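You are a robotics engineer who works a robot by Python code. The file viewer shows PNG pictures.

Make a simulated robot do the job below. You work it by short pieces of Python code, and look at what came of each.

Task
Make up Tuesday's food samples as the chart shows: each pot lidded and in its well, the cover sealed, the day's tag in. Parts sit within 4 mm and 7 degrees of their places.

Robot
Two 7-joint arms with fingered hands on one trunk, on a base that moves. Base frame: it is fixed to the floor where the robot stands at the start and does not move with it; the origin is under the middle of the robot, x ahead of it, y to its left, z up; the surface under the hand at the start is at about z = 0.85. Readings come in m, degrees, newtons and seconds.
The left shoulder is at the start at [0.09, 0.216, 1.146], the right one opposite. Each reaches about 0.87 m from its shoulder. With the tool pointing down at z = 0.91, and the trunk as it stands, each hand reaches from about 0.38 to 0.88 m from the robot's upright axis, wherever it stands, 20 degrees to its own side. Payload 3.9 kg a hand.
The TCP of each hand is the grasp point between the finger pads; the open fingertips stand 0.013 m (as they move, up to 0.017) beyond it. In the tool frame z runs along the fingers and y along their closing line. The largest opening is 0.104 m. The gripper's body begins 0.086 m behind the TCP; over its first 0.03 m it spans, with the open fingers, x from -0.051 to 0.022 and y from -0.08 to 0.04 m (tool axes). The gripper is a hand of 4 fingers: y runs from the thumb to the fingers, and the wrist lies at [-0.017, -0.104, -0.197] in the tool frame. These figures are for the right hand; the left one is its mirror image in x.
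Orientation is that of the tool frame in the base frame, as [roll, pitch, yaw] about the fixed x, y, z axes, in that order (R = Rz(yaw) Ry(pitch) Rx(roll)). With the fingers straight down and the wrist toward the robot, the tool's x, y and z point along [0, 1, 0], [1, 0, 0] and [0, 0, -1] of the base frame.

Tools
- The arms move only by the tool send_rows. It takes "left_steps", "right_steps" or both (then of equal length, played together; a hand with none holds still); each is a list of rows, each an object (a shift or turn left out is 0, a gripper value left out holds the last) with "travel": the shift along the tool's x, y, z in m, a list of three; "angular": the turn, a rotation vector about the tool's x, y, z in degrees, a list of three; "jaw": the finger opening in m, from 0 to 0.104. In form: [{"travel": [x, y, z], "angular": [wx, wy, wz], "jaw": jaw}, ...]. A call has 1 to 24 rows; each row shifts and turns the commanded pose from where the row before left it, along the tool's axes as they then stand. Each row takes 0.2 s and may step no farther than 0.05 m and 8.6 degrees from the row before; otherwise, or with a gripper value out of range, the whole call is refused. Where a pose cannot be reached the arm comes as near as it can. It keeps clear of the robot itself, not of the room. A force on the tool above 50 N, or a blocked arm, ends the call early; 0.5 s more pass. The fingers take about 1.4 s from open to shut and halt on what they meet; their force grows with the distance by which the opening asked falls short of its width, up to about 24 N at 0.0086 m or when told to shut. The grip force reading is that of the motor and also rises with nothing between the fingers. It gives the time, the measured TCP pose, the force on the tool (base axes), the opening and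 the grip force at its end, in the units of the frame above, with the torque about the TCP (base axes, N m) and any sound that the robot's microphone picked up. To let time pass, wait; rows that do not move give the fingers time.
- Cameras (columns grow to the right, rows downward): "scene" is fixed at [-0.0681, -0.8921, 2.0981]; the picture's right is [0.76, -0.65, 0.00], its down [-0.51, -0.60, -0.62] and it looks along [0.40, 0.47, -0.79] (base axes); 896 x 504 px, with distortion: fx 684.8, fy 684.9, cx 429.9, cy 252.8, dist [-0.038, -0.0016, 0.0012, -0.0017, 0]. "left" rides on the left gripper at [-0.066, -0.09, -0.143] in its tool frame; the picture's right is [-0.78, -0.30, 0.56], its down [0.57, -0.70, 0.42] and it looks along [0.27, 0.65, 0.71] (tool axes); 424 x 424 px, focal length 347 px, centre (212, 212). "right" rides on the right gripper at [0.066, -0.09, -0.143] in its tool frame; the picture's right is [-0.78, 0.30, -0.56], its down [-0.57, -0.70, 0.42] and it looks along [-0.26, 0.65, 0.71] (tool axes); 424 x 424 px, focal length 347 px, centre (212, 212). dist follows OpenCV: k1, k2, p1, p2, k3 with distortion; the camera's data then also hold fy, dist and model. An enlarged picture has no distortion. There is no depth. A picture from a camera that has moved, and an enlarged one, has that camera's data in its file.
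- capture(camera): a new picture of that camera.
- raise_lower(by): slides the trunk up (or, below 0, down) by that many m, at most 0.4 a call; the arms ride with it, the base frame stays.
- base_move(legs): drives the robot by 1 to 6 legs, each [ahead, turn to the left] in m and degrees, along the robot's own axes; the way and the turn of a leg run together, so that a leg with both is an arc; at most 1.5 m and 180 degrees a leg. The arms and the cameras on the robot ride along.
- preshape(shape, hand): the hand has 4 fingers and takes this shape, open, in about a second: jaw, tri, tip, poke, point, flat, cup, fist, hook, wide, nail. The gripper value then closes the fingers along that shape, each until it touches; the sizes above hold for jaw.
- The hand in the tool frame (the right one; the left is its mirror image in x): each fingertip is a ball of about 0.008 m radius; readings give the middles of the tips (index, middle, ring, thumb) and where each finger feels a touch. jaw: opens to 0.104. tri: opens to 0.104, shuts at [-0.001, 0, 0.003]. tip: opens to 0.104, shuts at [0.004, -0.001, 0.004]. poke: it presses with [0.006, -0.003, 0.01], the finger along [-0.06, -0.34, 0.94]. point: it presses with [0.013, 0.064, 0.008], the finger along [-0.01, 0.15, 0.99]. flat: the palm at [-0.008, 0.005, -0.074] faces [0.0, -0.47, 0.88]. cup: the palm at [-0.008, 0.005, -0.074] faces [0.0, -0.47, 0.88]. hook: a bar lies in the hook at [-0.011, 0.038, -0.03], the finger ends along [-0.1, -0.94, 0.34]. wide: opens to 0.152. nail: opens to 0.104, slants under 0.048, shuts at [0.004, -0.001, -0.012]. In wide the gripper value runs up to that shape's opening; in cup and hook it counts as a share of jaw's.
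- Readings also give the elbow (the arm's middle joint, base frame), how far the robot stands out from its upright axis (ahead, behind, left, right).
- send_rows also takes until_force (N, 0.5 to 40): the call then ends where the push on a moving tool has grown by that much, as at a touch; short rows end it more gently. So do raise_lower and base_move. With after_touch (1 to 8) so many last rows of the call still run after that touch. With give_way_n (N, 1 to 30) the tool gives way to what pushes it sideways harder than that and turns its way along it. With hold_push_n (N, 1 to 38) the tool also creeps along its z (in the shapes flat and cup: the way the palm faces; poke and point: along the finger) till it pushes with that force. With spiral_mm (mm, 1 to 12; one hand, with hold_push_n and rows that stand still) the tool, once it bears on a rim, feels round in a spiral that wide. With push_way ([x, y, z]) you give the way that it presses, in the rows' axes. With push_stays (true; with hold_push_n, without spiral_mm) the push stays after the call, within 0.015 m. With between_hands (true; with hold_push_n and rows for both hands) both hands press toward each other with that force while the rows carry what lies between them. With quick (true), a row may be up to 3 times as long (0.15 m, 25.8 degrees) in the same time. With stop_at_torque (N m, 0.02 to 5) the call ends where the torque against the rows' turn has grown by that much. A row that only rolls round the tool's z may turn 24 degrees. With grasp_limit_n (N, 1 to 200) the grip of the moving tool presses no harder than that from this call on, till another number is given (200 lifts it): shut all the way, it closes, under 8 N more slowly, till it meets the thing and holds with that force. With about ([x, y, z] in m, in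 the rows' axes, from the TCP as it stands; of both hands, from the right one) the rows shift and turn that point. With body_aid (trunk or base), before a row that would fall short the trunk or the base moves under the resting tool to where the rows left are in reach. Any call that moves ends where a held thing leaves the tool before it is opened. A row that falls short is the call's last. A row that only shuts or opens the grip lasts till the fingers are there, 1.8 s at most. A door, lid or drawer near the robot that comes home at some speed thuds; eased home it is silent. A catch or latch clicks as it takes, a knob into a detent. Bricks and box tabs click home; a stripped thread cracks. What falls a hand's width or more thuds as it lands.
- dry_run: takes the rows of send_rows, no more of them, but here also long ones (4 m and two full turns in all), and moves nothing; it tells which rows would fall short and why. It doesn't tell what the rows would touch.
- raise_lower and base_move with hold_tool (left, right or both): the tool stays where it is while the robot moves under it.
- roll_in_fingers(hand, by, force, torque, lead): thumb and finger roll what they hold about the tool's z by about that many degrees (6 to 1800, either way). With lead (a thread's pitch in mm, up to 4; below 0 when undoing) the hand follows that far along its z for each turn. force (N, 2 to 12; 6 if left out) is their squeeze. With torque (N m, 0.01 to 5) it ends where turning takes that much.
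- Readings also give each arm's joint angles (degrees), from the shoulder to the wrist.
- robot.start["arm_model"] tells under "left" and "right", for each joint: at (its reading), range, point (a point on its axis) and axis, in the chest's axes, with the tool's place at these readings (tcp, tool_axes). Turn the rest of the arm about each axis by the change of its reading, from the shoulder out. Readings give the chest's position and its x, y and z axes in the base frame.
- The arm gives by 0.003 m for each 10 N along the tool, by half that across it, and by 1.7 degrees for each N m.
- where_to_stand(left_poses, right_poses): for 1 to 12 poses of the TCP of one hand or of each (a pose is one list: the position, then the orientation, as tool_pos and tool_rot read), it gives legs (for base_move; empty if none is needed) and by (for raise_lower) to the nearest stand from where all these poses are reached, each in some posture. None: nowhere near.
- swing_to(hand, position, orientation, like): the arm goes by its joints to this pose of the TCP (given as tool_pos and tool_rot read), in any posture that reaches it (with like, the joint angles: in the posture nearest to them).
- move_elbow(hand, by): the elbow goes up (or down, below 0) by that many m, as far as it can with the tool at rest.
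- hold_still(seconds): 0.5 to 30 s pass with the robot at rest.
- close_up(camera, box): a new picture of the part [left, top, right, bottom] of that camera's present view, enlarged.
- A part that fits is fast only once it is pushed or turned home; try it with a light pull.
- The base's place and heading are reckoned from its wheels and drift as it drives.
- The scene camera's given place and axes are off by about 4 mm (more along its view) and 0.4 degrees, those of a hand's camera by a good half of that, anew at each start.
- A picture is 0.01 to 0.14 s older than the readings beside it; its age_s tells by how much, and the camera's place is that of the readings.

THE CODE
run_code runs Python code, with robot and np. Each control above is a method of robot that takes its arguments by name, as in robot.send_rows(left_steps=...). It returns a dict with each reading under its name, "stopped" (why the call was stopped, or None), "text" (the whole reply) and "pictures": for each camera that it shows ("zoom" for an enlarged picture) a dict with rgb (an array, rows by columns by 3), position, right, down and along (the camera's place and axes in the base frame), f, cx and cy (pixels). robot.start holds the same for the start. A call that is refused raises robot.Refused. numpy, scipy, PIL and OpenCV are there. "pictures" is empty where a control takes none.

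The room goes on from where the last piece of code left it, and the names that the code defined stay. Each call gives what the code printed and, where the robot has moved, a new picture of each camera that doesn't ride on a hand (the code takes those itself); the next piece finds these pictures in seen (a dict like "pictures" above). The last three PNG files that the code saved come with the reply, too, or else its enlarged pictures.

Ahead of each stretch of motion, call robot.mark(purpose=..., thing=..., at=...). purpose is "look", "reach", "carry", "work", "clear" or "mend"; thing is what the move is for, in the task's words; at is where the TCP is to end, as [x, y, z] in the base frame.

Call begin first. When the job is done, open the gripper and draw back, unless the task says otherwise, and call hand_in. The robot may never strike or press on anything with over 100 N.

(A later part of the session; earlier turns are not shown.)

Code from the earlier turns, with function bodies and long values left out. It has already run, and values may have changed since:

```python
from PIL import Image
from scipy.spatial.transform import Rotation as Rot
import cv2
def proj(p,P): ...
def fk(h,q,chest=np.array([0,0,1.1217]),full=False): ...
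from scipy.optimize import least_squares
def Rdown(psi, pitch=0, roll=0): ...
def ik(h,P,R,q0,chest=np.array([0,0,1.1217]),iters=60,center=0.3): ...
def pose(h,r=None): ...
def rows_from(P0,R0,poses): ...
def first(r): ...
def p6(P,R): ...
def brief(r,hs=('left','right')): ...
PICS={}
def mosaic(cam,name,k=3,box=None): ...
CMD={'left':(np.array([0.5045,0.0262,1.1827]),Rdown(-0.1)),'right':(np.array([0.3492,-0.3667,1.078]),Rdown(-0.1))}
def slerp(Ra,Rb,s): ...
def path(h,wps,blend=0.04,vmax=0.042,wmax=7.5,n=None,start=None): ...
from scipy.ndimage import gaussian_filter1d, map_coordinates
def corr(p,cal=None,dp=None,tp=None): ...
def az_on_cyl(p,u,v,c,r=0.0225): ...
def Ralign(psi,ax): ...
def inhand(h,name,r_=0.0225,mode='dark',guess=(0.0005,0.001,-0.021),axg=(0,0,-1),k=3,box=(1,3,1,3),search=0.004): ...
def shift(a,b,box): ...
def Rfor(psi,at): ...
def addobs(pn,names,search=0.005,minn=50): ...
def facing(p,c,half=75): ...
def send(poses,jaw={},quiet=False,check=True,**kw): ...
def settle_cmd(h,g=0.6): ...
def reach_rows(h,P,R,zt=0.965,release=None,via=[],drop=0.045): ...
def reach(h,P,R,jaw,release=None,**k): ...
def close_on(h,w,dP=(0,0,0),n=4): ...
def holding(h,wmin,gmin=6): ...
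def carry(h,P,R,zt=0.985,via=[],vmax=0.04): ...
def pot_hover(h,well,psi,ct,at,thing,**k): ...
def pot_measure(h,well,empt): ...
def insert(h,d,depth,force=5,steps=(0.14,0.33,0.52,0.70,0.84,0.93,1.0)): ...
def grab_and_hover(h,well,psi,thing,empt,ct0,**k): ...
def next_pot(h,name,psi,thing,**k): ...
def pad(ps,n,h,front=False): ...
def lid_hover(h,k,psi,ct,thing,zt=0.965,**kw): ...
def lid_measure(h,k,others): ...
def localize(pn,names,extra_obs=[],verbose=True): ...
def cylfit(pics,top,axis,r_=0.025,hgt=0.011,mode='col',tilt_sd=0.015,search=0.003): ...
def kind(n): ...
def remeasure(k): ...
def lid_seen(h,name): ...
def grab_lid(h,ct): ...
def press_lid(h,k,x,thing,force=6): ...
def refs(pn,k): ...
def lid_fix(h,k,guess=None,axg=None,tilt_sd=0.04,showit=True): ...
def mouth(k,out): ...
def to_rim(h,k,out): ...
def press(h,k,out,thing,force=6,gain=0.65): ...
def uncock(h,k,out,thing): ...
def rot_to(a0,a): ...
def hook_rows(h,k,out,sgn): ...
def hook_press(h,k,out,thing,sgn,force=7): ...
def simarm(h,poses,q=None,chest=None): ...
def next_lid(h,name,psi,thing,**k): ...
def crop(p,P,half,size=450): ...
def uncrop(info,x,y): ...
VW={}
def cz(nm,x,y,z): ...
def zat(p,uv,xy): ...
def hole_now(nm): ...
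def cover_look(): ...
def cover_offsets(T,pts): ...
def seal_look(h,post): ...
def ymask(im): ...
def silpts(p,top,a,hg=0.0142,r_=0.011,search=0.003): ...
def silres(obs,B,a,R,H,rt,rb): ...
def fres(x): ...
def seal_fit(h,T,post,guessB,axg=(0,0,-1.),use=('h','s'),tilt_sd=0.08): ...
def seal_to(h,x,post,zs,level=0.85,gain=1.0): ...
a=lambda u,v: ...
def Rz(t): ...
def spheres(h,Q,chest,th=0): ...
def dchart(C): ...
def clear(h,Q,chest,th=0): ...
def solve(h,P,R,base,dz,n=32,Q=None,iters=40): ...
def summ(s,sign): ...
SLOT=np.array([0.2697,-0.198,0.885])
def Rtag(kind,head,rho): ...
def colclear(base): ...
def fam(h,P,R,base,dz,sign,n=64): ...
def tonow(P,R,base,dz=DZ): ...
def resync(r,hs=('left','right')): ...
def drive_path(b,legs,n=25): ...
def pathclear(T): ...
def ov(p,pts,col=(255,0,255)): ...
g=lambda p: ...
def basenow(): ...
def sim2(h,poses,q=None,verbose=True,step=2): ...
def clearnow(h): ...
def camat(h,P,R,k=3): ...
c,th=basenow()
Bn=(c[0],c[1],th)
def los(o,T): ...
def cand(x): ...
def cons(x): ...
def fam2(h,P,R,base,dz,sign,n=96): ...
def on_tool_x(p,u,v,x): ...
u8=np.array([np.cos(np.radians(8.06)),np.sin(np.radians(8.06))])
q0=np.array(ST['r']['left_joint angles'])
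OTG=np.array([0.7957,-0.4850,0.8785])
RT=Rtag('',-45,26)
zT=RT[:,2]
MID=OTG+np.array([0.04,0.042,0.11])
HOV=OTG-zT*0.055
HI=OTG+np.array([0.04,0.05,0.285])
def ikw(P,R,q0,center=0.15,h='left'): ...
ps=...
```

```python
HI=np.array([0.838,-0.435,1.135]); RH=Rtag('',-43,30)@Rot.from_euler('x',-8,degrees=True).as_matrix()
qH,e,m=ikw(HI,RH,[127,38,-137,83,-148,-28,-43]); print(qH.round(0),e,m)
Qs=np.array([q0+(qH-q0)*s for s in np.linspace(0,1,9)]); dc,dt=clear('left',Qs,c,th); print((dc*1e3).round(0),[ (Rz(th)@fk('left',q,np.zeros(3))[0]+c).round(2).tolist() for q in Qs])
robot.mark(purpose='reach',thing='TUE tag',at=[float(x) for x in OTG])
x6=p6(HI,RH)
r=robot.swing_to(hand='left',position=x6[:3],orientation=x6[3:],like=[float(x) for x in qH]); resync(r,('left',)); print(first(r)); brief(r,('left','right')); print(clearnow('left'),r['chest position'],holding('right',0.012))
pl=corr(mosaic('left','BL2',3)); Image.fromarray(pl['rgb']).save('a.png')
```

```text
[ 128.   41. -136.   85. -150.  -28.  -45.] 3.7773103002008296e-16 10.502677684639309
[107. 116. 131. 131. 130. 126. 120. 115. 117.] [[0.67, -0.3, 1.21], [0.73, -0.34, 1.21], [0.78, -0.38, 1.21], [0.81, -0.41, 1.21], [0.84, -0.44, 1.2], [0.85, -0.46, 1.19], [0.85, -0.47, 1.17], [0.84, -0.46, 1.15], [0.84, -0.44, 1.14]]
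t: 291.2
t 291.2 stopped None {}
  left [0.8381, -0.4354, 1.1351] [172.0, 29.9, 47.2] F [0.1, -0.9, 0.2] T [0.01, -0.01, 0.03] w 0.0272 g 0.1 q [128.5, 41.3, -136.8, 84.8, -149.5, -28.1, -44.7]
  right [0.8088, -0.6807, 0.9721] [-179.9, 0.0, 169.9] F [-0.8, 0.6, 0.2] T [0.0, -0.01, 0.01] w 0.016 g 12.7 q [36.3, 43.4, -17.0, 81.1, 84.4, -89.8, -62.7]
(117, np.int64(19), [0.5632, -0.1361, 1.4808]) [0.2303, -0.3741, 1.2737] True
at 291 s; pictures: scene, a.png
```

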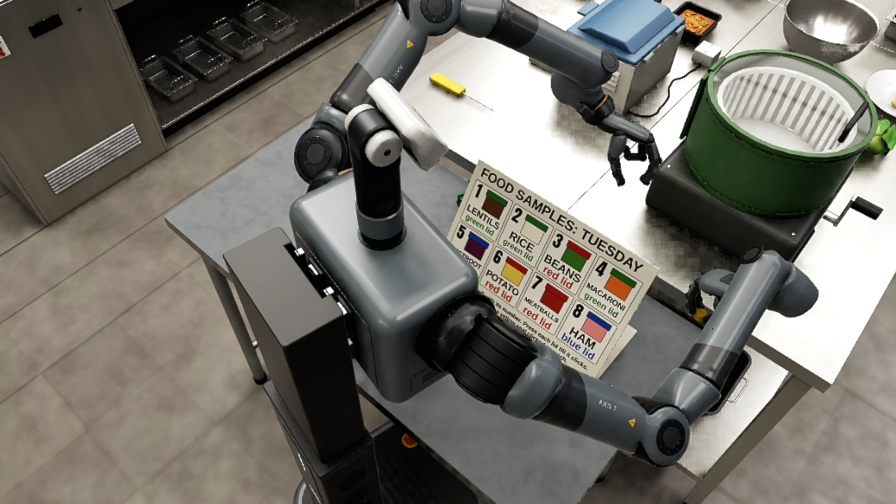

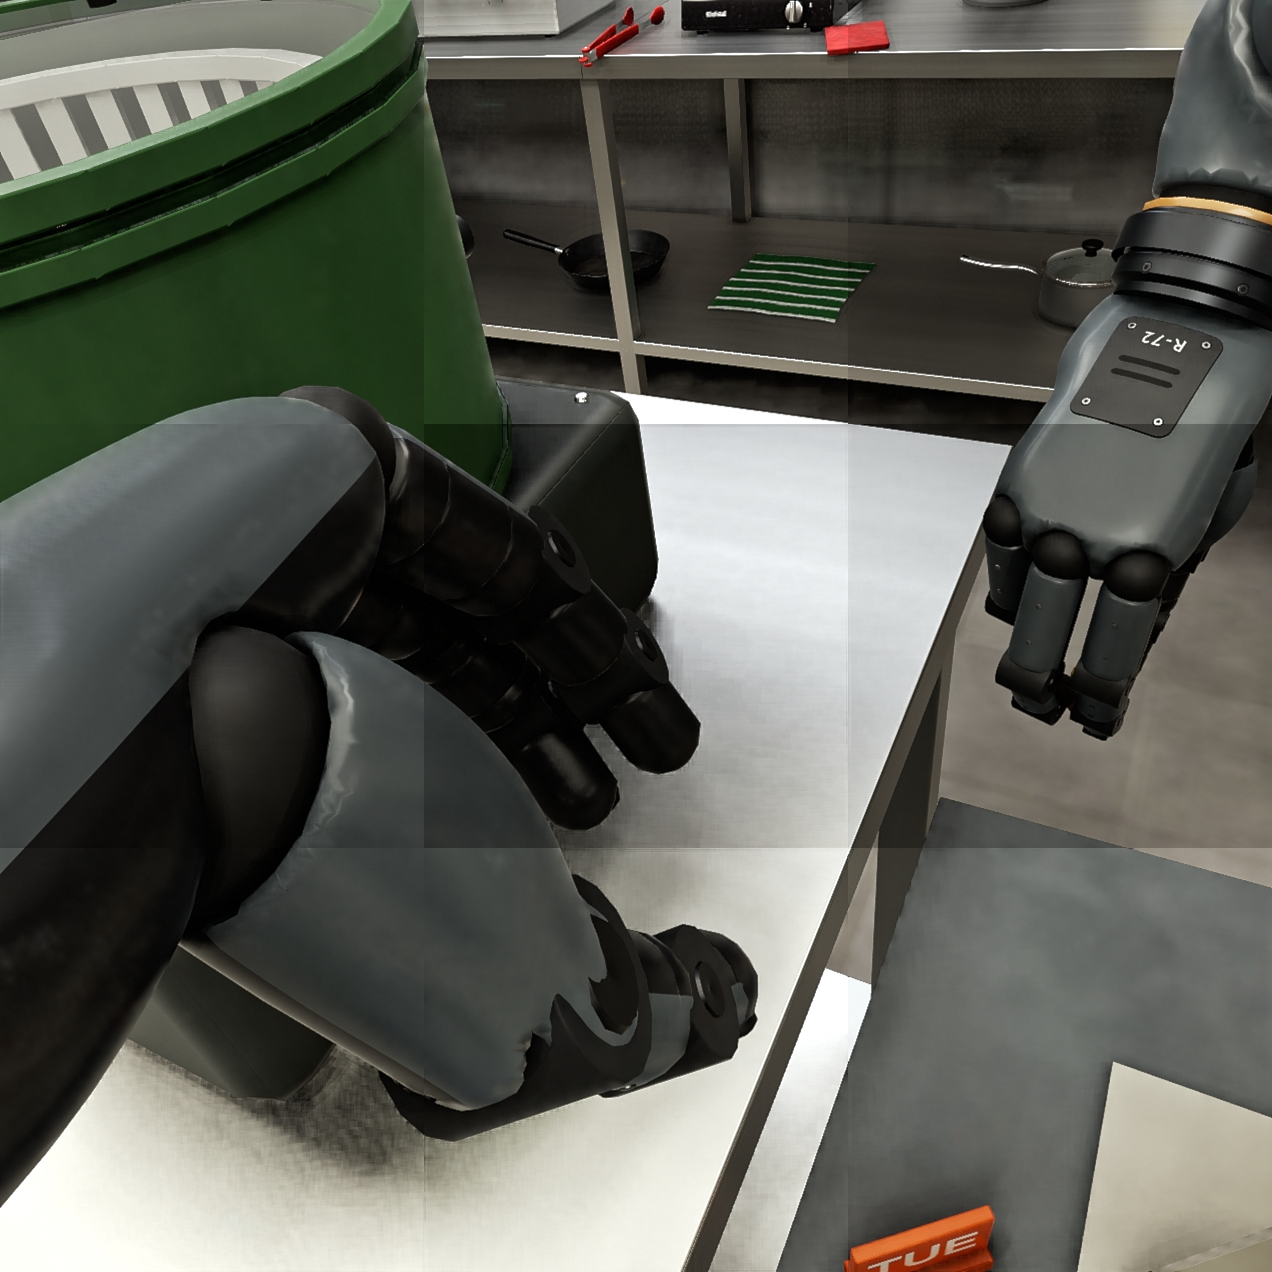

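```python
print(r['right_touch'],r['right_fingertips'])
HOV=OTG-zT*0.05
ps=path('left',[(MID+[0.004,0,0],RT),(HOV,RT)],blend=0.05,vmax=0.038); o=sim2('left',ps,step=2)
r=send({'left':ps}); print(clearnow('left'),r['right_width'],r['right_grip_force'])
pl=corr(mosaic('left','BL3',3)); pr=corr(mosaic('right','BR5',3))
Image.fromarray(pl['rgb']).save('a.png'); Image.fromarray(pr['rgb']).save('b.png')
```

```text
[[0.0061, 0.0097, 0.0039], [-0.0079, 0.0089, 0.0033], None, [0.0004, -0.0102, 0.0018]] [[0.0082, 0.0148, 0.0033], [-0.0115, 0.0132, 0.0025], [-0.03, -0.0044, -0.0631], [0.0004, -0.015, 0.0016]]
   [ 0.839 -0.438  1.087] [ 123.   38. -136.   81. -151.  -28.  -47.] e0.000 m11 c103 s19 [ 0.58 -0.15  1.46]
   [ 0.839 -0.442  1.02 ] [ 115.   31. -135.   75. -153.  -28.  -48.] e0.000 m11 c76 s20 [ 0.6  -0.17  1.41]
   [ 0.826 -0.456  0.956] [ 108.   26. -133.   71. -154.  -25.  -51.] e0.000 m10 c41 s20 [ 0.62 -0.19  1.37]
   [ 0.811 -0.47   0.923] [ 104.   24. -132.   71. -153.  -21.  -53.] e0.000 m11 c32 s20 [ 0.62 -0.19  1.35]
t 293.3 stopped None {}
  left [0.8119, -0.4692, 0.9226] [179.9, 26.2, 44.9] F [0.3, 0.5, 0.4] T [0.02, 0.03, 0.01] w 0.0272 g 0.0 q [104.9, 23.3, -133.7, 69.9, -148.6, -22.8, -56.3]
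(31, np.int64(20), [0.6212, -0.1968, 1.3544]) 0.0164 13.5
at 293 s; pictures: scene, a.png, b.png
```

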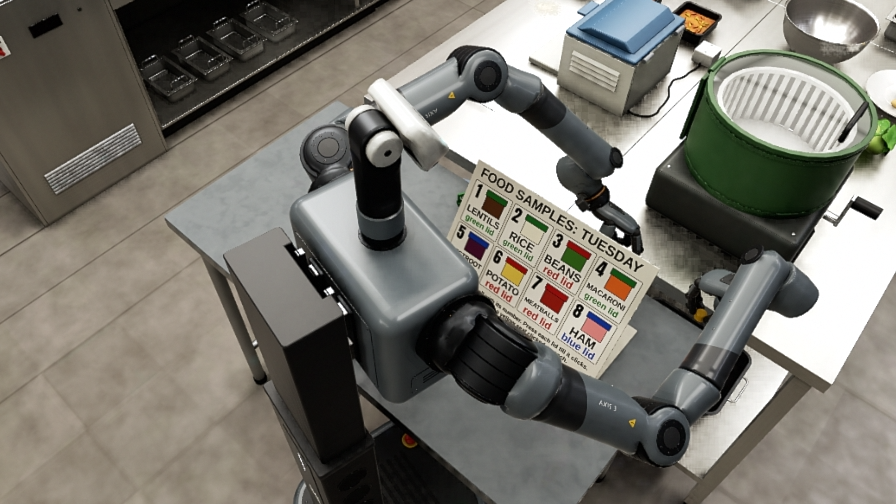

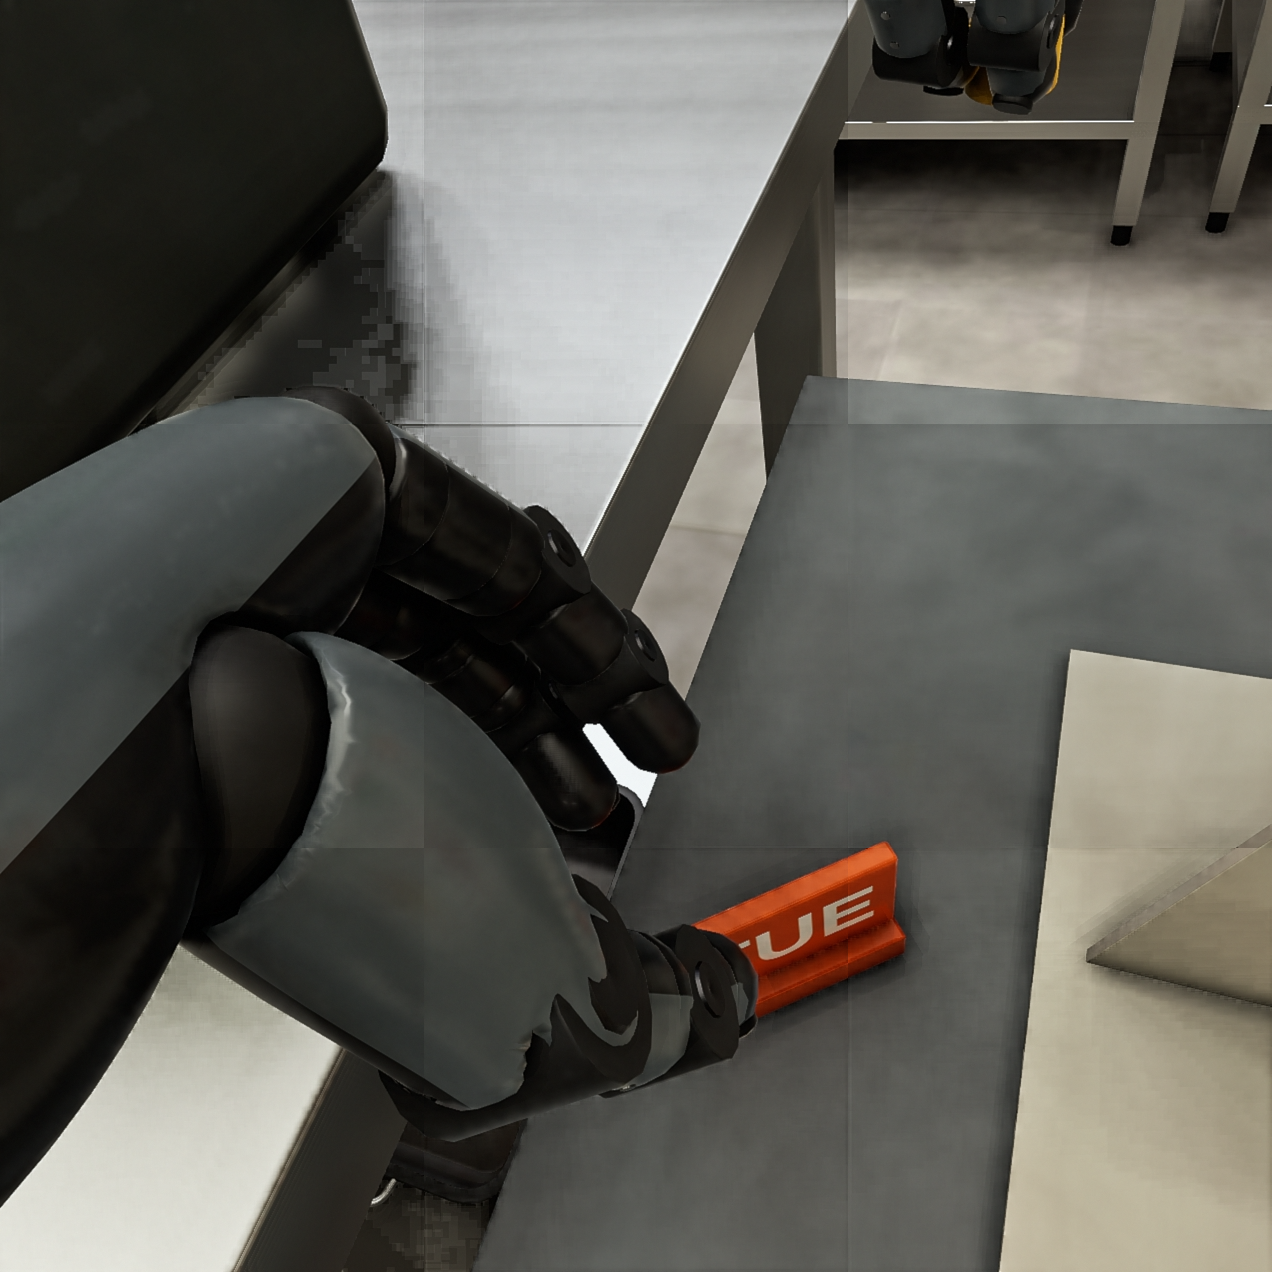

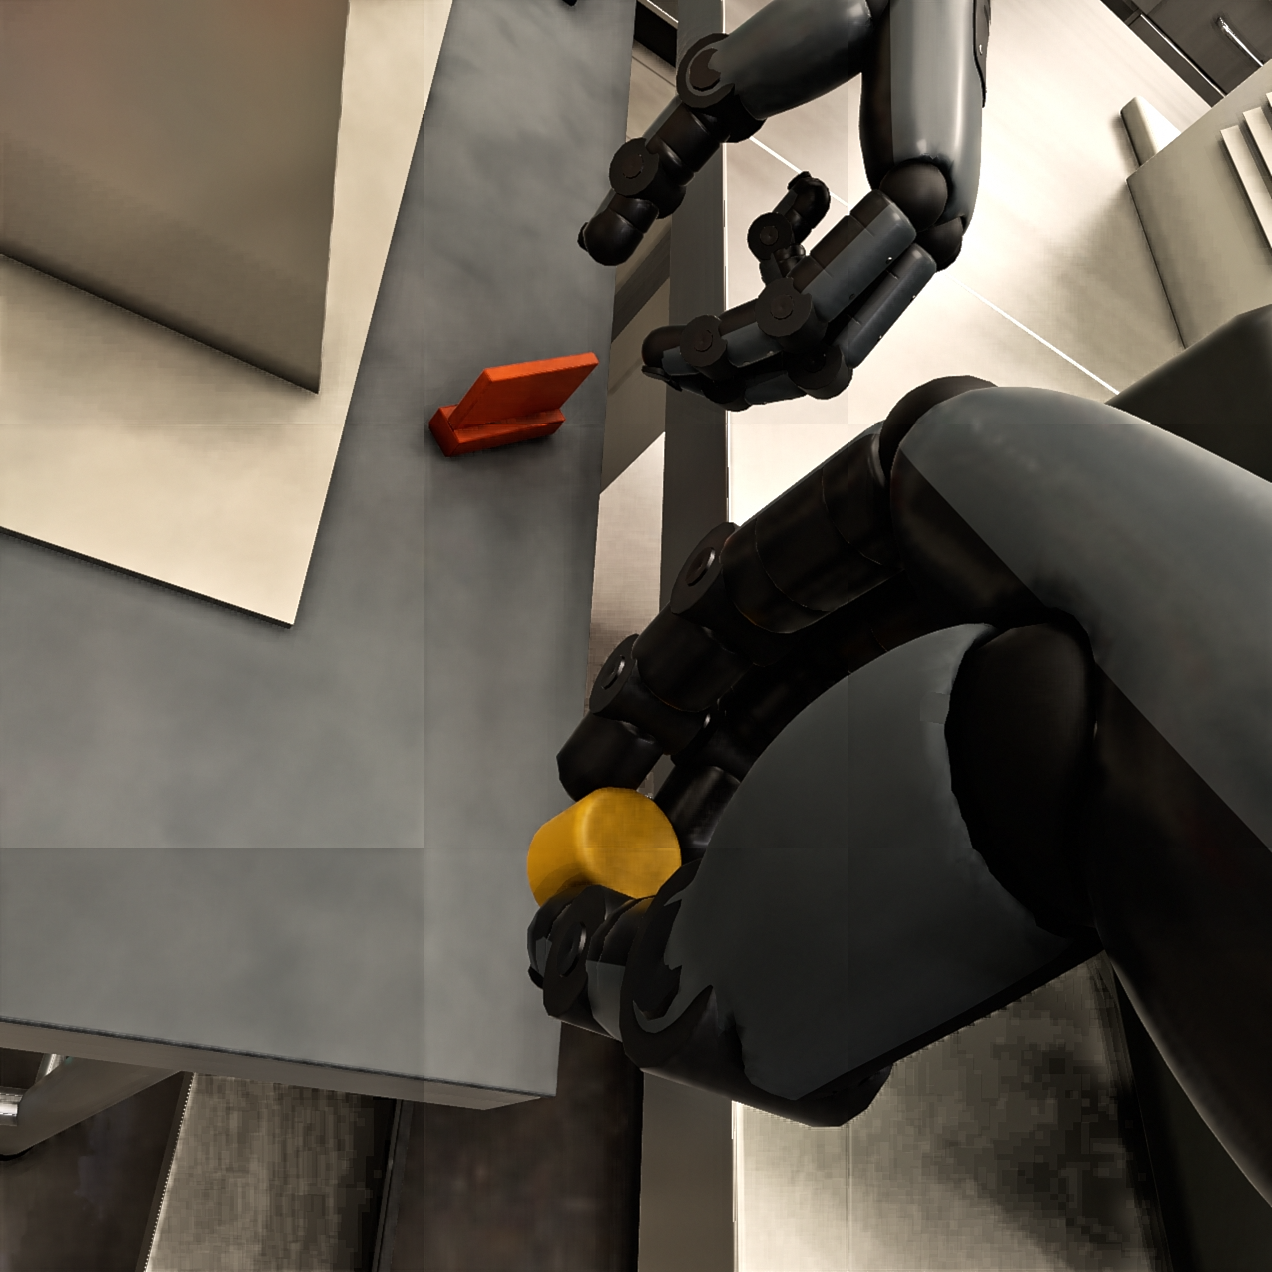

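```python
def box8(l,w,z0,z1): return np.array([[a*l/2,b*w/2,z] for a in(-1,1) for b in(-1,1) for z in(z0,z1)])
def tag_pts(p,C,half=0.045,thr=0.5,minbg=45):
    """sub-pixel outline of the orange tag, without the parts that border on dark fingers"""
    im=p['rgb'].astype(float); u,v=proj(p,C); d=(np.array(C)-p['position'])@p['along']; hw=int(half*p['f']/d)
    x0,y0=max(int(u)-hw,0),max(int(v)-hw,0); t=im[y0:int(v)+hw,x0:int(u)+hw]
    t=cv2.GaussianBlur(t,(0,0),0.8); ch=(t[...,0]-t[...,2])/(t[...,0]+t[...,2]+12)
    m=((ch>0.3)&(t[...,0]>35)&(t[...,1]<0.62*t[...,0])).astype(np.uint8); m=cv2.morphologyEx(m,cv2.MORPH_OPEN,np.ones((3,3)))
    cs,_=cv2.findContours(m,cv2.RETR_EXTERNAL,cv2.CHAIN_APPROX_NONE); out=[]; rg=t[...,0]-t[...,2]
    from scipy.ndimage import map_coordinates
    for cc in cs:
        if len(cc)<40: continue
        cc=cc[:,0].astype(float); sm=gaussian_filter1d(cc,3,axis=0,mode='wrap'); tg=np.roll(sm,-2,0)-np.roll(sm,2,0); tg/=np.linalg.norm(tg,axis=1,keepdims=True)+1e-9; nn=np.c_[-tg[:,1],tg[:,0]]
        if map_coordinates(m.astype(float),(sm+3*nn)[:,::-1].T,order=1).mean()>0.5: nn=-nn
        s=np.arange(-4,4.01,0.25)
        for a,n in zip(sm[::3],nn[::3]):
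            Q=a+s[:,None]*n
            if Q.min()<2 or Q[:,0].max()>t.shape[1]-3 or Q[:,1].max()>t.shape[0]-3: continue
            pr_=map_coordinates(rg,Q[:,::-1].T,order=1); bg=map_coordinates(t[...,1],(a+7*n)[::-1,None],order=1,mode='nearest')[0]
            if bg<minbg: continue
            mid=0.5*(pr_[:4].mean()+pr_[-4:].mean()); k=np.argmax(pr_<mid)
            if k>0: out.append(a+n*(s[k-1]+0.25*(pr_[k-1]-mid)/(pr_[k-1]-pr_[k]))+[x0,y0])
    return np.array(out)
def tag_sd(p,uv,Pb,Rb,D):
    L,T,H,FL,FW,FH=D; sd=[]
    for B in (box8(L,T,FH,H),box8(FL,FW,0,FH)):
        q=proj(p,Pb+B@Rb.T); hull=q[cv2.convexHull(q.astype(np.float32),returnPoints=False)[:,0]]; e=np.roll(hull,-1,0)-hull; n=np.c_[e[:,1],-e[:,0]]; n/=np.linalg.norm(n,axis=1,keepdims=True)
        if ((hull.mean(0)-hull[0])@n[0])>0: n=-n
        sd.append(((uv[:,None]-hull)*n).sum(-1).max(1))
    return np.minimum(*sd)*((Pb-p['position'])@p['along'])/p['f']*1e3
def tag_draw(p,uv,Pb,Rb,D,size=700,half=0.04):
    L,T,H,FL,FW,FH=D; C=Pb+Rb[:,2]*H/2; t,(u,v,k,_)=crop(p,C,half*p['f']/((C-p['position'])@p['along']),size); f=lambda q:(q-[u,v])*k+size/2
    for B in (box8(L,T,FH,H),box8(FL,FW,0,FH)):
        q=f(proj(p,Pb+B@Rb.T))
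        for i in range(8):
            for b in (1,2,4):
                if not i&b: cv2.line(t,tuple((q[i]*8).astype(int)),tuple((q[i|b]*8).astype(int)),(0,255,255),1,cv2.LINE_AA,3)
    if uv is not None:
        for q in f(uv): cv2.circle(t,tuple((q*8).astype(int)),8,(255,0,255),-1,cv2.LINE_AA,3)
    return t
pl6=corr(mosaic('left','BL3z',6,(3,6,2,5))); pr6=corr(mosaic('right','BR5z',6,(1,3,1,4)))
V=[pl6,pr6,corr(PICS['BL1']),corr(PICS['BR4'])]; UV=[tag_pts(p,OTG-[0,0,0.01],minbg=mb) for p,mb in zip(V,(45,30,30,30))]; print([len(u) for u in UV])
def res(x):
    return np.concatenate([tag_sd(p,uv,np.r_[x[:2],0.85]+(x[9+3*(i-1):12+3*(i-1)] if i else 0),Rz(x[2]),x[3:9]) for i,(p,uv) in enumerate(zip(V,UV))]+[x[9:]/0.002])
s=least_squares(res,np.r_[OTG[:2],47,0.05,0.005,0.037,0.05,0.013,0.009,np.zeros(9)],x_scale=[1e-3]*2+[1]+[1e-3]*15,loss='cauchy',f_scale=0.15); x=s.x
print(x[:3],x[3:9]*1e3,x[9:]*1e3,np.median(np.abs(s.fun))); TD=x[3:9].copy(); TP=np.r_[x[:2],0.85]; THD=x[2]
Image.fromarray(np.hstack([tag_draw(pl6,UV[0],TP,Rz(THD),TD),tag_draw(pr6,UV[1],TP+x[9:12],Rz(THD),TD)])).save('a.png')
print(pl6['tool'][0],CMD['left'][0])
```

```text
[201, 178, 83, 123]
[ 0.7963 -0.4863 48.1827] [49.8292  4.4161 36.3298 50.2747 14.0444  8.457 ] [-0.2849  1.3039  0.9788 -0.4304 -0.4692  0.0498  0.0609  2.6198 -0.1506] 0.024163905731714883
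[ 0.8117 -0.4697  0.9238] [ 0.8112 -0.4695  0.9234]
at 293 s; pictures: a.png
```

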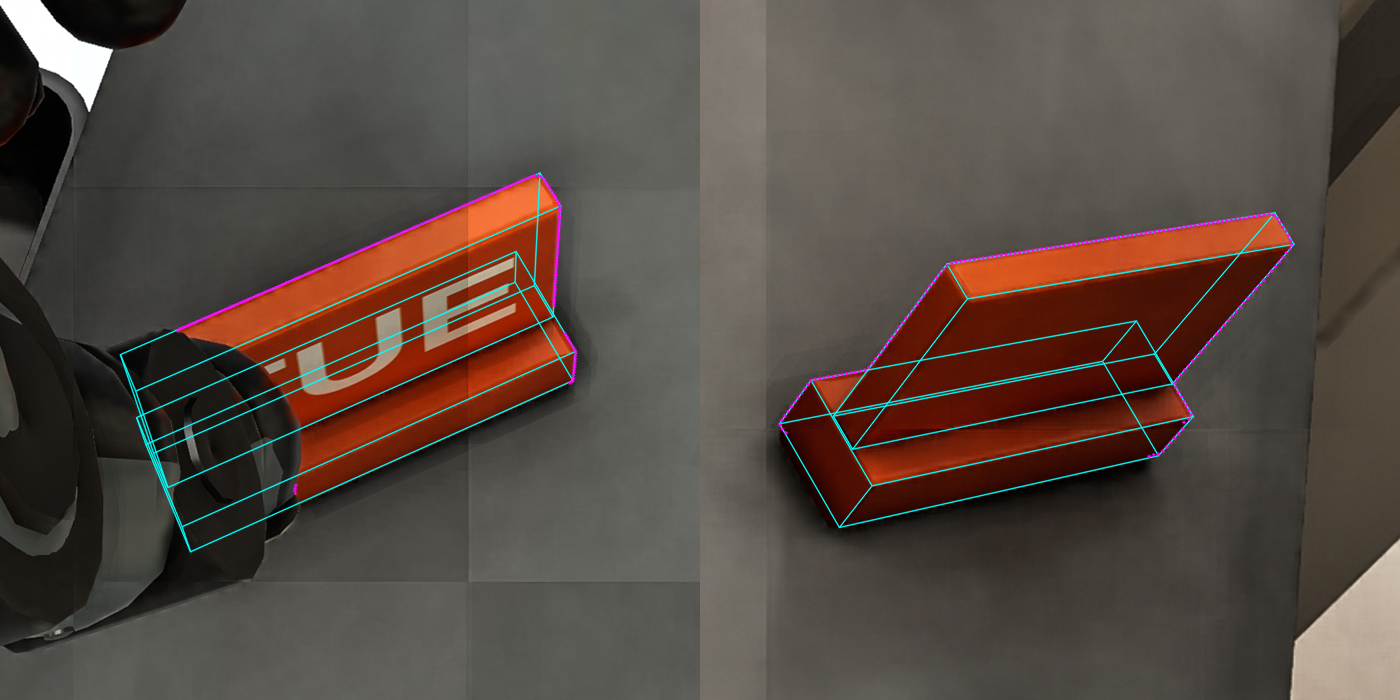

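```python
ps_=VW['slot'] if isinstance(VW['slot'],dict) else None
print(type(VW['slot']))
pS=corr(PICS['V_slot']); print(pS['cam'],pS['rgb'].shape,pS['position'])
v8=np.array([-u8[1],u8[0]]); sv=SLOT[:2]@v8; su=SLOT[:2]@u8
def UVZ(u,v,z): return np.r_[u*u8+v*v8,z]
def drawslot(p,size=800,half=0.05,d=(0,0,0)):
    C=UVZ(su,sv,0.865)+d; t,(u,v,k,_)=crop(p,C,half*p['f']/((C-p['position'])@p['along']),size); f=lambda P:(proj(p,P+d)-[u,v])*k+size/2
    for a in(-1,1):
        for b in(-1,1): cv2.circle(t,tuple(f(UVZ(su+a*0.008,sv+b*0.026,0.866)).astype(int)),3,(255,0,255),-1)
    for du in (0.012,0.016,0.02,0.024):
        for dv in (-0.035,0.035): cv2.circle(t,tuple(f(UVZ(su+du,sv+dv,0.876)).astype(int)),3,(0,160,255),-1)
    return t
names=[n for n,p in PICS.items() if n not in('tmp','tmpL','tmpR') and not n.startswith(('BL','BR'))]
cands=[]
for n in names:
    try: p=corr(PICS[n])
    except Exception: continue
    C=UVZ(su,sv,0.865); dd=(C-p['position'])@p['along']; u,v=proj(p,C); H_,W_=p['rgb'].shape[:2]
    if dd>0 and 40<u<W_-40 and 40<v<H_-40:
        px=p['rgb'][int(v)-8:int(v)+8,int(u)-8:int(u)+8].mean(); cands.append((round(p['f']/dd),n,p['cam'],round(px)))
print(sorted(cands)[::-1])
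Image.fromarray(drawslot(pS)).save('a.png')
```

```text
<class 'tuple'>
scene (506, 896, 3) [-0.0684 -0.8931  2.0979]
[(6104, 'H2', 'left', 235), (3887, 'V_slot', 'scene', 254), (2851, 'S_seatR', 'scene', 255), (2850, 'S_t', 'scene', 254), (2848, 'S_slot', 'scene', 251), (2672, 'S_trayR', 'scene', 253), (1988, 'S_all', 'scene', 251), (1056, 'base', 'scene', 209)]
at 293 s; pictures: a.png
```

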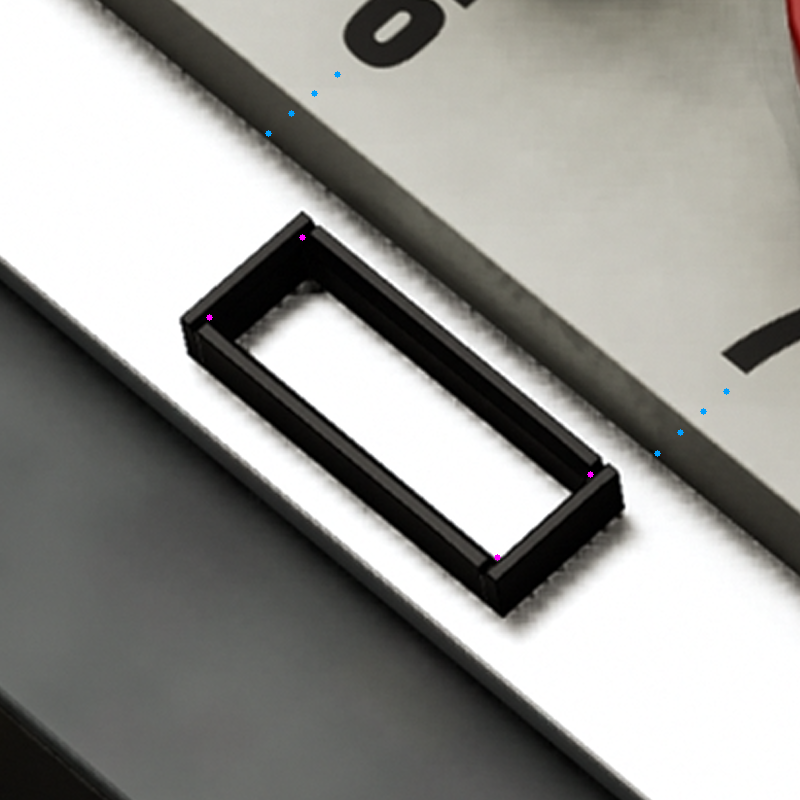

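```python
RT=Rtag('',-43,23); OTG=np.r_[TP[:2]+0.001*np.array([0.68,0.73]),0.8815]
settle_cmd('left')
ps=path('left',[(OTG-RT[:,2]*0.012,RT)],vmax=0.02)+[(OTG-RT[:,2]*0.004,RT),(OTG,RT)]; o=sim2('left',ps,step=1)
r=send({'left':ps},until_force=None) if False else send({'left':ps})
print(clearnow('left'),(pose('left')[0]-OTG)*1e3,r.get('left_touch'))
pl6=corr(mosaic('left','BL4z',6,(3,6,2,5))); pr6=corr(mosaic('right','BR6z',6,(0,3,1,4)))
Image.fromarray(np.hstack([tag_draw(pl6,None,TP,Rz(THD),TD),tag_draw(pr6,None,TP+x[9:12],Rz(THD),TD,half=0.06)])).save('a.png')
```

```text
measured-cmd mm [ 0.7012  0.3012 -0.8397]
   [ 0.806 -0.476  0.908] [ 104.   22. -134.   70. -148.  -19.  -57.] e0.000 m13 c30 s20 [ 0.62 -0.2   1.35]
   [ 0.8   -0.482  0.893] [ 103.   20. -133.   70. -148.  -15.  -58.] e0.000 m14 c28 s20 [ 0.62 -0.21  1.34]
   [ 0.798 -0.484  0.885] [ 102.   20. -133.   70. -148.  -15.  -58.] e0.000 m14 c30 s20 [ 0.62 -0.21  1.33]
   [ 0.797 -0.486  0.882] [ 102.   19. -133.   69. -148.  -15.  -58.] e0.000 m14 c31 s20 [ 0.62 -0.21  1.33]
t 294.6 stopped None {}
  left [0.7945, -0.4861, 0.88] [-179.8, 23.4, 46.8] F [-0.7, -0.8, -0.9] T [0.01, -0.02, 0.01] w 0.0272 g 0.0 q [101.4, 19.4, -132.5, 69.6, -147.5, -15.0, -58.4]
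(30, np.int64(20), [0.6243, -0.2137, 1.3284]) [-2.5197 -0.5603 -1.5   ] None
at 295 s; pictures: scene, a.png
```

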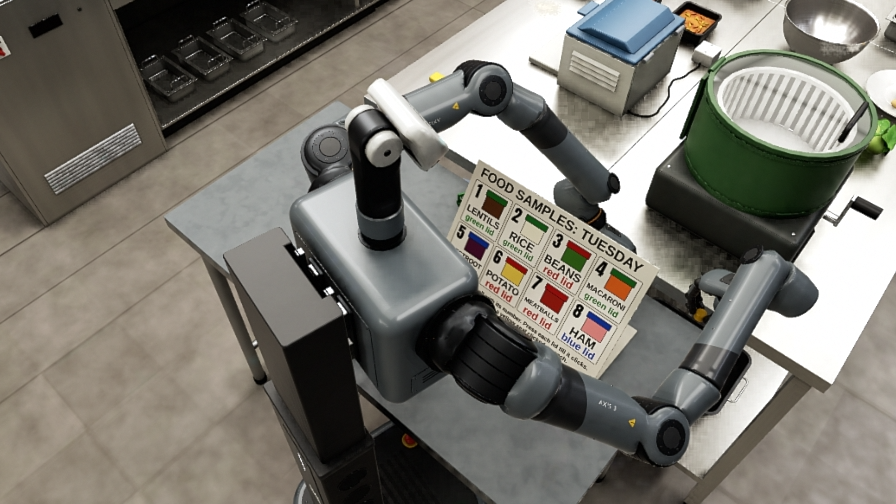

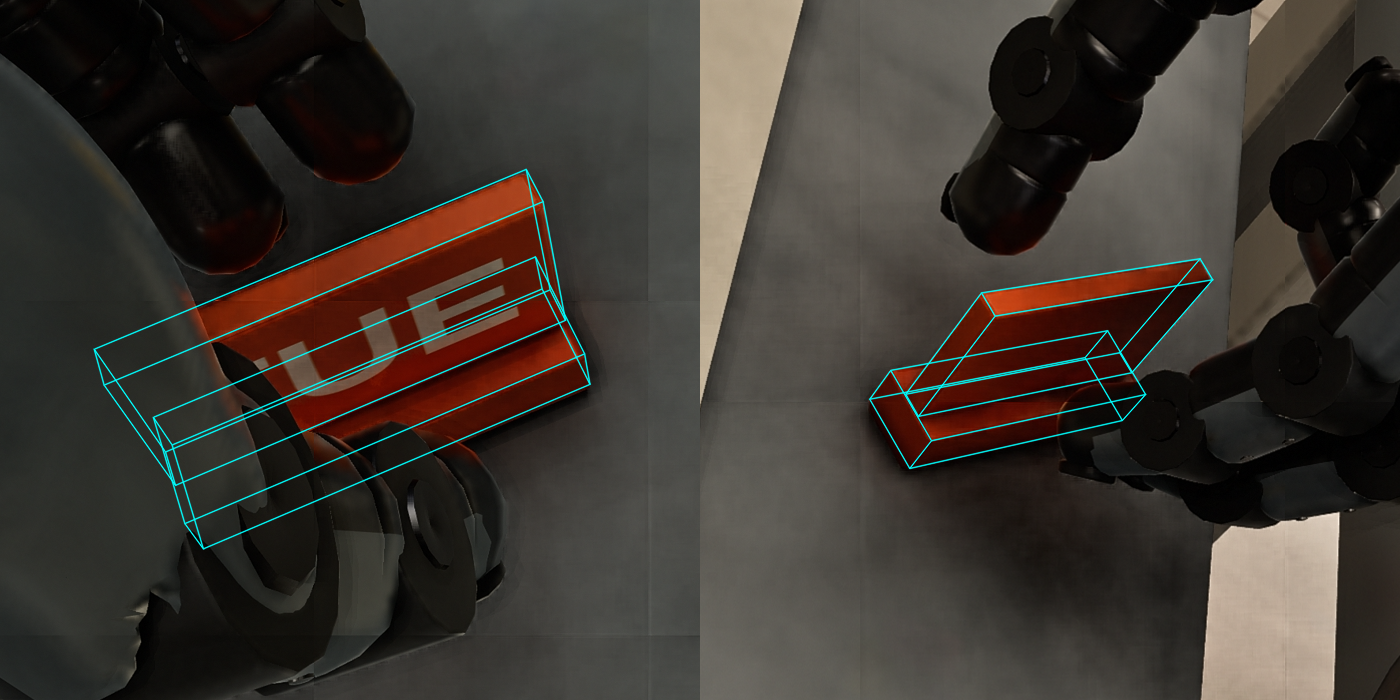

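```python
print(pl6['tool'][0]-OTG)
P,R=CMD['left']; P2=P+np.array([0.0017,0.0,0.0008])
r=send({'left':[(P2,R)]*6},{'left':0.0},check=False,grasp_limit_n=12)
print(r['left_fingertips'],r.get('left_touch'),r['right_width'],r['right_grip_force'])
pl6=corr(mosaic('left','BL5z',6,(3,6,2,5))); pr6=corr(mosaic('right','BR7z',6,(0,3,1,4)))
Image.fromarray(np.hstack([tag_draw(pl6,None,TP,Rz(THD),TD),tag_draw(pr6,None,TP+x[9:12],Rz(THD),TD,half=0.06)])).save('a.png')
```

```text
[-0.0014 -0.0001 -0.0002]
t 296.3 stopped None {}
  left [0.7985, -0.4854, 0.8814] [-179.9, 22.9, 46.8] F [1.7, 0.5, -0.2] T [0.01, -0.01, 0.02] w 0.0002 g 11.9 q [101.7, 19.0, -132.9, 69.4, -147.6, -14.8, -58.1]
[[-0.0072, 0.0081, 0.0037], [0.0114, 0.0068, 0.0031], [0.0301, -0.0067, -0.0578], [-0.0004, -0.0084, 0.0028]] [[-0.0077, 0.0035, 0.0043], [0.0101, 0.0024, 0.0036], None, [0.0014, -0.0027, 0.0037]] 0.0162 13.4
at 296 s; pictures: scene, a.png
```

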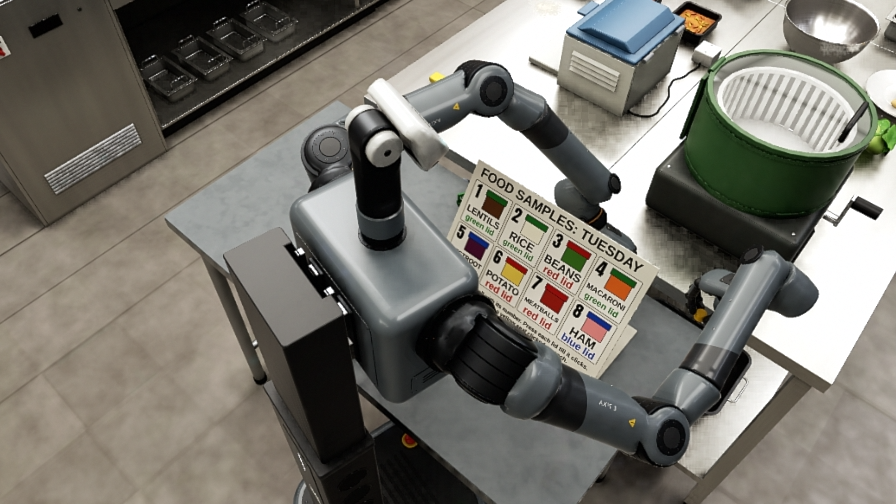

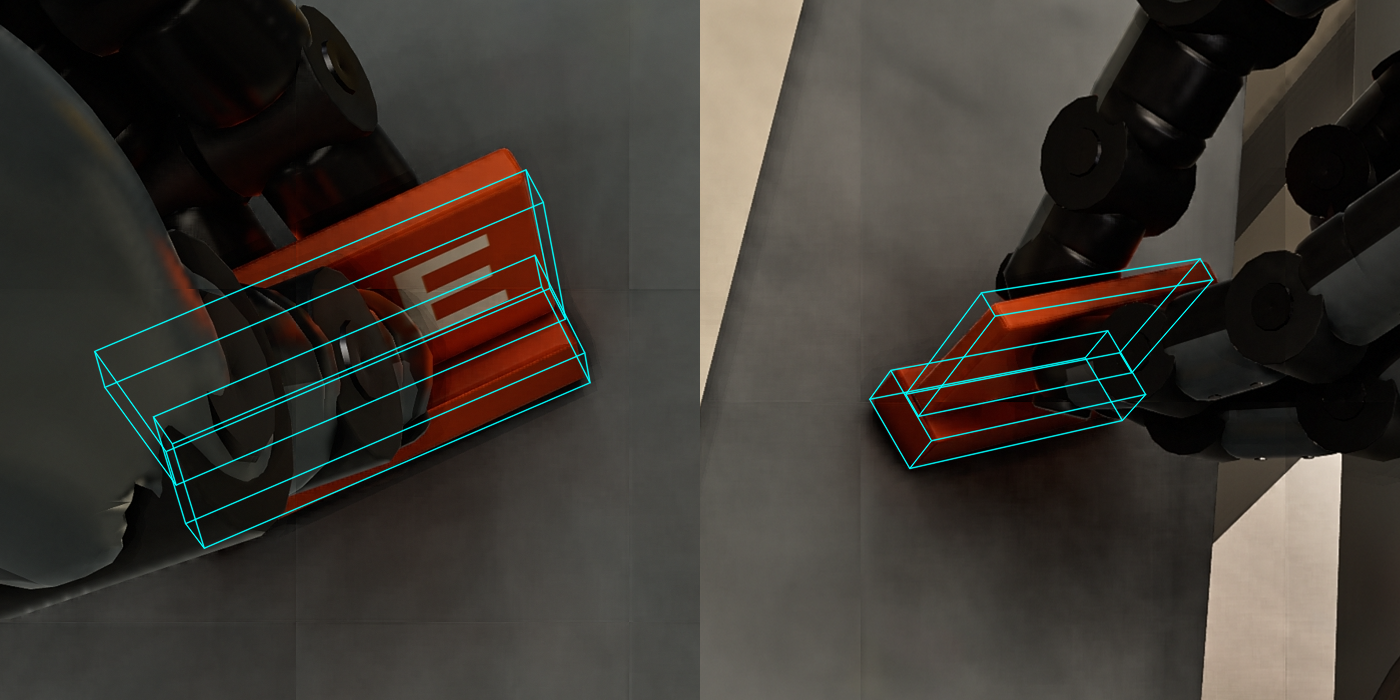

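```python
P0,R0=CMD['left']
wl=[(P0+[0.006,0.006,0.035],R0),(np.array([0.838,-0.443,0.99]),R0),(np.array([0.832,-0.39,1.10]),Rtag('',-30,23)),(np.array([0.77,-0.22,1.195]),Rtag('',5,23))]
psl=path('left',wl,blend=0.05,vmax=0.036); print(len(psl)); o=sim2('left',psl,step=1)
print(robot.dry_run(left_steps=rows_from(*CMD['left'],psl))['text'][:300])
wr=[(np.array([0.76,-0.735,1.0]),Rdown(60))]
psr=path('right',wr); o2=sim2('right',psr)
c,th=basenow()
for h,q in(('left',o[-1][0]),('right',o2[-1][0])):
    print(h,[round(clear(h,q[None],c-s*np.array([np.cos(np.radians(th)),np.sin(np.radians(th)),0]),th)[0][0]*1e3) for s in np.arange(0,0.45,0.03)])
```

```text
14
   [ 0.802 -0.482  0.901] [ 104.   20. -134.   71. -147.  -16.  -57.] e0.000 m13 c26 s20 [ 0.62 -0.21  1.35]
   [ 0.811 -0.472  0.93 ] [ 108.   22. -135.   73. -147.  -18.  -55.] e0.000 m12 c21 s20 [ 0.62 -0.21  1.37]
   [ 0.824 -0.458  0.96 ] [ 112.   24. -137.   74. -147.  -21.  -53.] e0.000 m10 c30 s20 [ 0.61 -0.2   1.39]
   [ 0.833 -0.443  0.99 ] [ 116.   27. -139.   75. -148.  -25.  -52.] e0.000 m8 c50 s20 [ 0.6  -0.19  1.41]
   [ 0.836 -0.428  1.022] [ 121.   29. -142.   80. -146.  -24.  -49.] e0.000 m5 c69 s20 [ 0.59 -0.19  1.44]
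   [ 0.835 -0.412  1.054] [ 127.   32. -144.   85. -145.  -23.  -46.] e0.000 m3 c92 s20 [ 0.57 -0.18  1.47]
   [ 0.831 -0.394  1.084] [ 133.   35. -147.   90. -145.  -22.  -43.] e0.003 m0 c93 s19 [ 0.55 -0.17  1.49]
   [ 0.824 -0.37   1.108] [ 139.   39. -147.   96. -149.  -18.  -35.] e0.027 m0 c92 s19 [ 0.53 -0.15  1.52]
   [ 0.814 -0.342  1.127] [ 144.   44. -147.  104. -157.  -14.  -25.] e0.062 m0 c93 s19 [ 0.51 -0.13  1.53]
   [ 0.804 -0.313  1.143] [ 152.   48. -147.  112. -164.  -10.  -13.] e0.121 m0 c101 s19 [ 0.48 -0.12  1.55]
   [ 0.793 -0.283  1.16 ] [ 161.   49. -147.  120. -164.   -8.   -8.] e0.218 m0 c120 s19 [ 0.43 -0.11  1.57]
   [ 0.782 -0.254  1.176] [ 170.   50. -147.  127. -164.   -8.   -3.] e0.308 m0 c127 s18 [ 0.39 -0.11  1.59]
   [ 0.774 -0.232  1.188] [ 170.   50. -147.  131. -164.  -10.    1.] e0.347 m0 c96 s18 [ 0.39 -0.11  1.59]
   [ 0.77  -0.22   1.195] [ 170.   51. -147.  133. -164.  -12.    4.] e0.377 m0 c79 s18 [ 0.39 -0.11  1.59]
left hand would fall short: row 9, 10, 11, 12, 13, 14 (row 9: joint 3, 5 at its end (1 is at the shoulder); short by 0.016 m and 3.0 degrees; another posture of the arm reaches the last pose; with body_aid the robot looks for a place from which the rows are in reach)
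left fingertips at the last pose
   [ 0.784 -0.709  0.986] [ 28.  48. -11.  92.  84. -87. -52.] e0.000 m28 c96 s17 [ 0.42 -0.81  1.12]
   [ 0.76  -0.735  1.   ] [ 20.  52.  -5. 100.  83. -84. -44.] e0.000 m31 c104 s18 [ 0.38 -0.83  1.12]
left [79, 85, 97, 114, 134, 157, 181, 206, 231, 257, 282, 308, 333, 359, 384, 409]
right [104, 88, 76, 69, 69, 74, 85, 100, 118, 139, 160, 183, 206, 230, 254, 279]
at 296 s; pictures: scene
```

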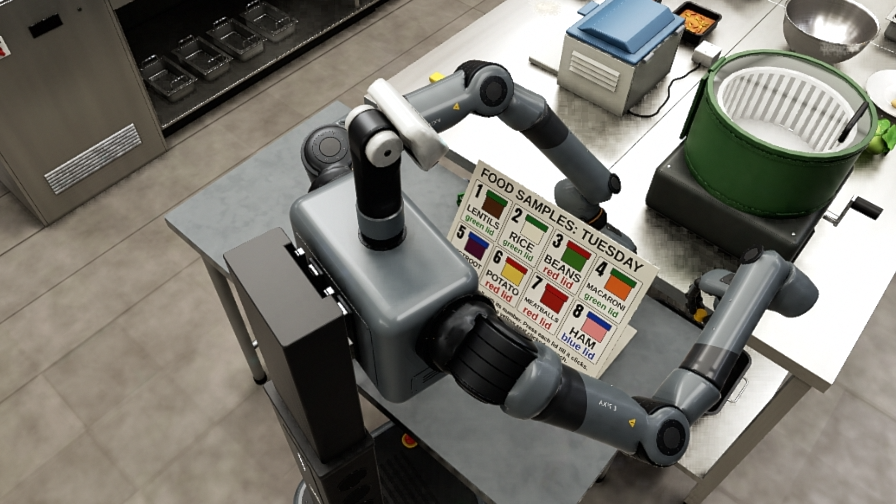

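```python
RH=Rtag('',-43,29)@Rot.from_euler('x',-7,degrees=True).as_matrix()
wl=[(P0+[0.008,0.007,0.033],R0),(np.array([0.84,-0.443,0.985]),slerp(R0,RH,0.3)),(np.array([0.838,-0.43,1.125]),RH)]
psl=path('left',wl,blend=0.04,vmax=0.036); o=sim2('left',psl,step=1)
psr=path('right',wr,n=len(psl))
robot.mark(purpose='carry',thing='TUE tag and right yellow seal',at=[0.838,-0.43,1.125])
r=send({'left':psl,'right':psr}); print(r['left_touch'],r['right_touch'],clearnow('left'),clearnow('right'))
q0=np.array(r['left_joint angles']); PD=np.array([0.765,-0.22,1.205]); RD=Rtag('',8,23)
for q,m,d,i,el in fam2('left',PD,RD,Bn,0.15,1,n=60)[::2]: print(q.round(0),'m%.0f'%m,el.round(2))
print('at slot'); SC=(c[0]-0.43*np.cos(np.radians(th)),c[1]-0.43*np.sin(np.radians(th)),th)
for q,m,d,i,el in fam2('left',SLOT+[0,0,0.004],Rtag('',8,23)@Rot.from_euler('x',-5,degrees=True).as_matrix(),SC,0.15,1,n=60)[::2]: print(q.round(0),'m%.0f'%m,el.round(2))
```

```text
[ 0.803 -0.482  0.9  ] [ 104.   20. -134.   71. -147.  -16.  -57.] e0.000 m13 c27 s20 [ 0.62 -0.21  1.34]
   [ 0.813 -0.472  0.927] [ 108.   22. -135.   72. -147.  -18.  -56.] e0.000 m12 c24 s20 [ 0.62 -0.21  1.36]
   [ 0.826 -0.458  0.955] [ 110.   25. -136.   73. -147.  -21.  -55.] e0.000 m11 c32 s20 [ 0.61 -0.19  1.38]
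   [ 0.836 -0.447  0.986] [ 113.   28. -137.   75. -147.  -24.  -54.] e0.000 m10 c49 s20 [ 0.61 -0.18  1.4 ]
   [ 0.839 -0.44   1.019] [ 117.   31. -137.   77. -147.  -25.  -53.] e0.000 m10 c68 s20 [ 0.6  -0.17  1.42]
   [ 0.839 -0.437  1.052] [ 121.   34. -138.   79. -146.  -27.  -52.] e0.000 m9 c90 s20 [ 0.59 -0.16  1.44]
   [ 0.839 -0.434  1.086] [ 125.   36. -139.   82. -146.  -28.  -50.] e0.000 m8 c102 s19 [ 0.58 -0.16  1.46]
   [ 0.838 -0.431  1.111] [ 127.   38. -140.   83. -146.  -29.  -49.] e0.000 m7 c108 s19 [ 0.57 -0.15  1.47]
   [ 0.838 -0.43   1.125] [ 129.   39. -140.   83. -146.  -30.  -48.] e0.000 m7 c113 s19 [ 0.56 -0.15  1.48]
t 298.6 stopped None {}
  left [0.8366, -0.4295, 1.1237] [173.4, 29.0, 47.0] F [-0.7, -0.4, 0.5] T [0.0, 0.02, -0.02] w 0.0 g 11.7 q [129.2, 38.6, -140.4, 83.4, -145.0, -30.5, -48.2]
  right [0.7597, -0.7354, 1.0014] [179.9, 0.3, 149.8] F [-0.1, -0.1, 0.2] T [0.04, -0.01, 0.0] w 0.016 g 12.8 q [19.6, 53.3, -5.4, 100.1, 83.8, -83.1, -43.6]
[[-0.0082, 0.003, 0.0038], [0.0109, 0.0003, 0.004], None, [0.0006, -0.0029, 0.0022]] [[0.0058, 0.0095, 0.0032], [-0.008, 0.01, 0.0033], None, [0.0004, -0.0102, 0.0022]] (111, np.int64(19), [0.5643, -0.1487, 1.4784]) (104, np.int64(18), [0.3791, -0.8339, 1.1222])
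[  30.   67.    1.  118. -111.   85. -123.] m26 [0.47 0.09 1.2 ]
[  98.  103.  -86.  120.  -88.   51. -118.] m24 [0.41 0.1  1.39]
at slot
at 299 s; pictures: scene
```

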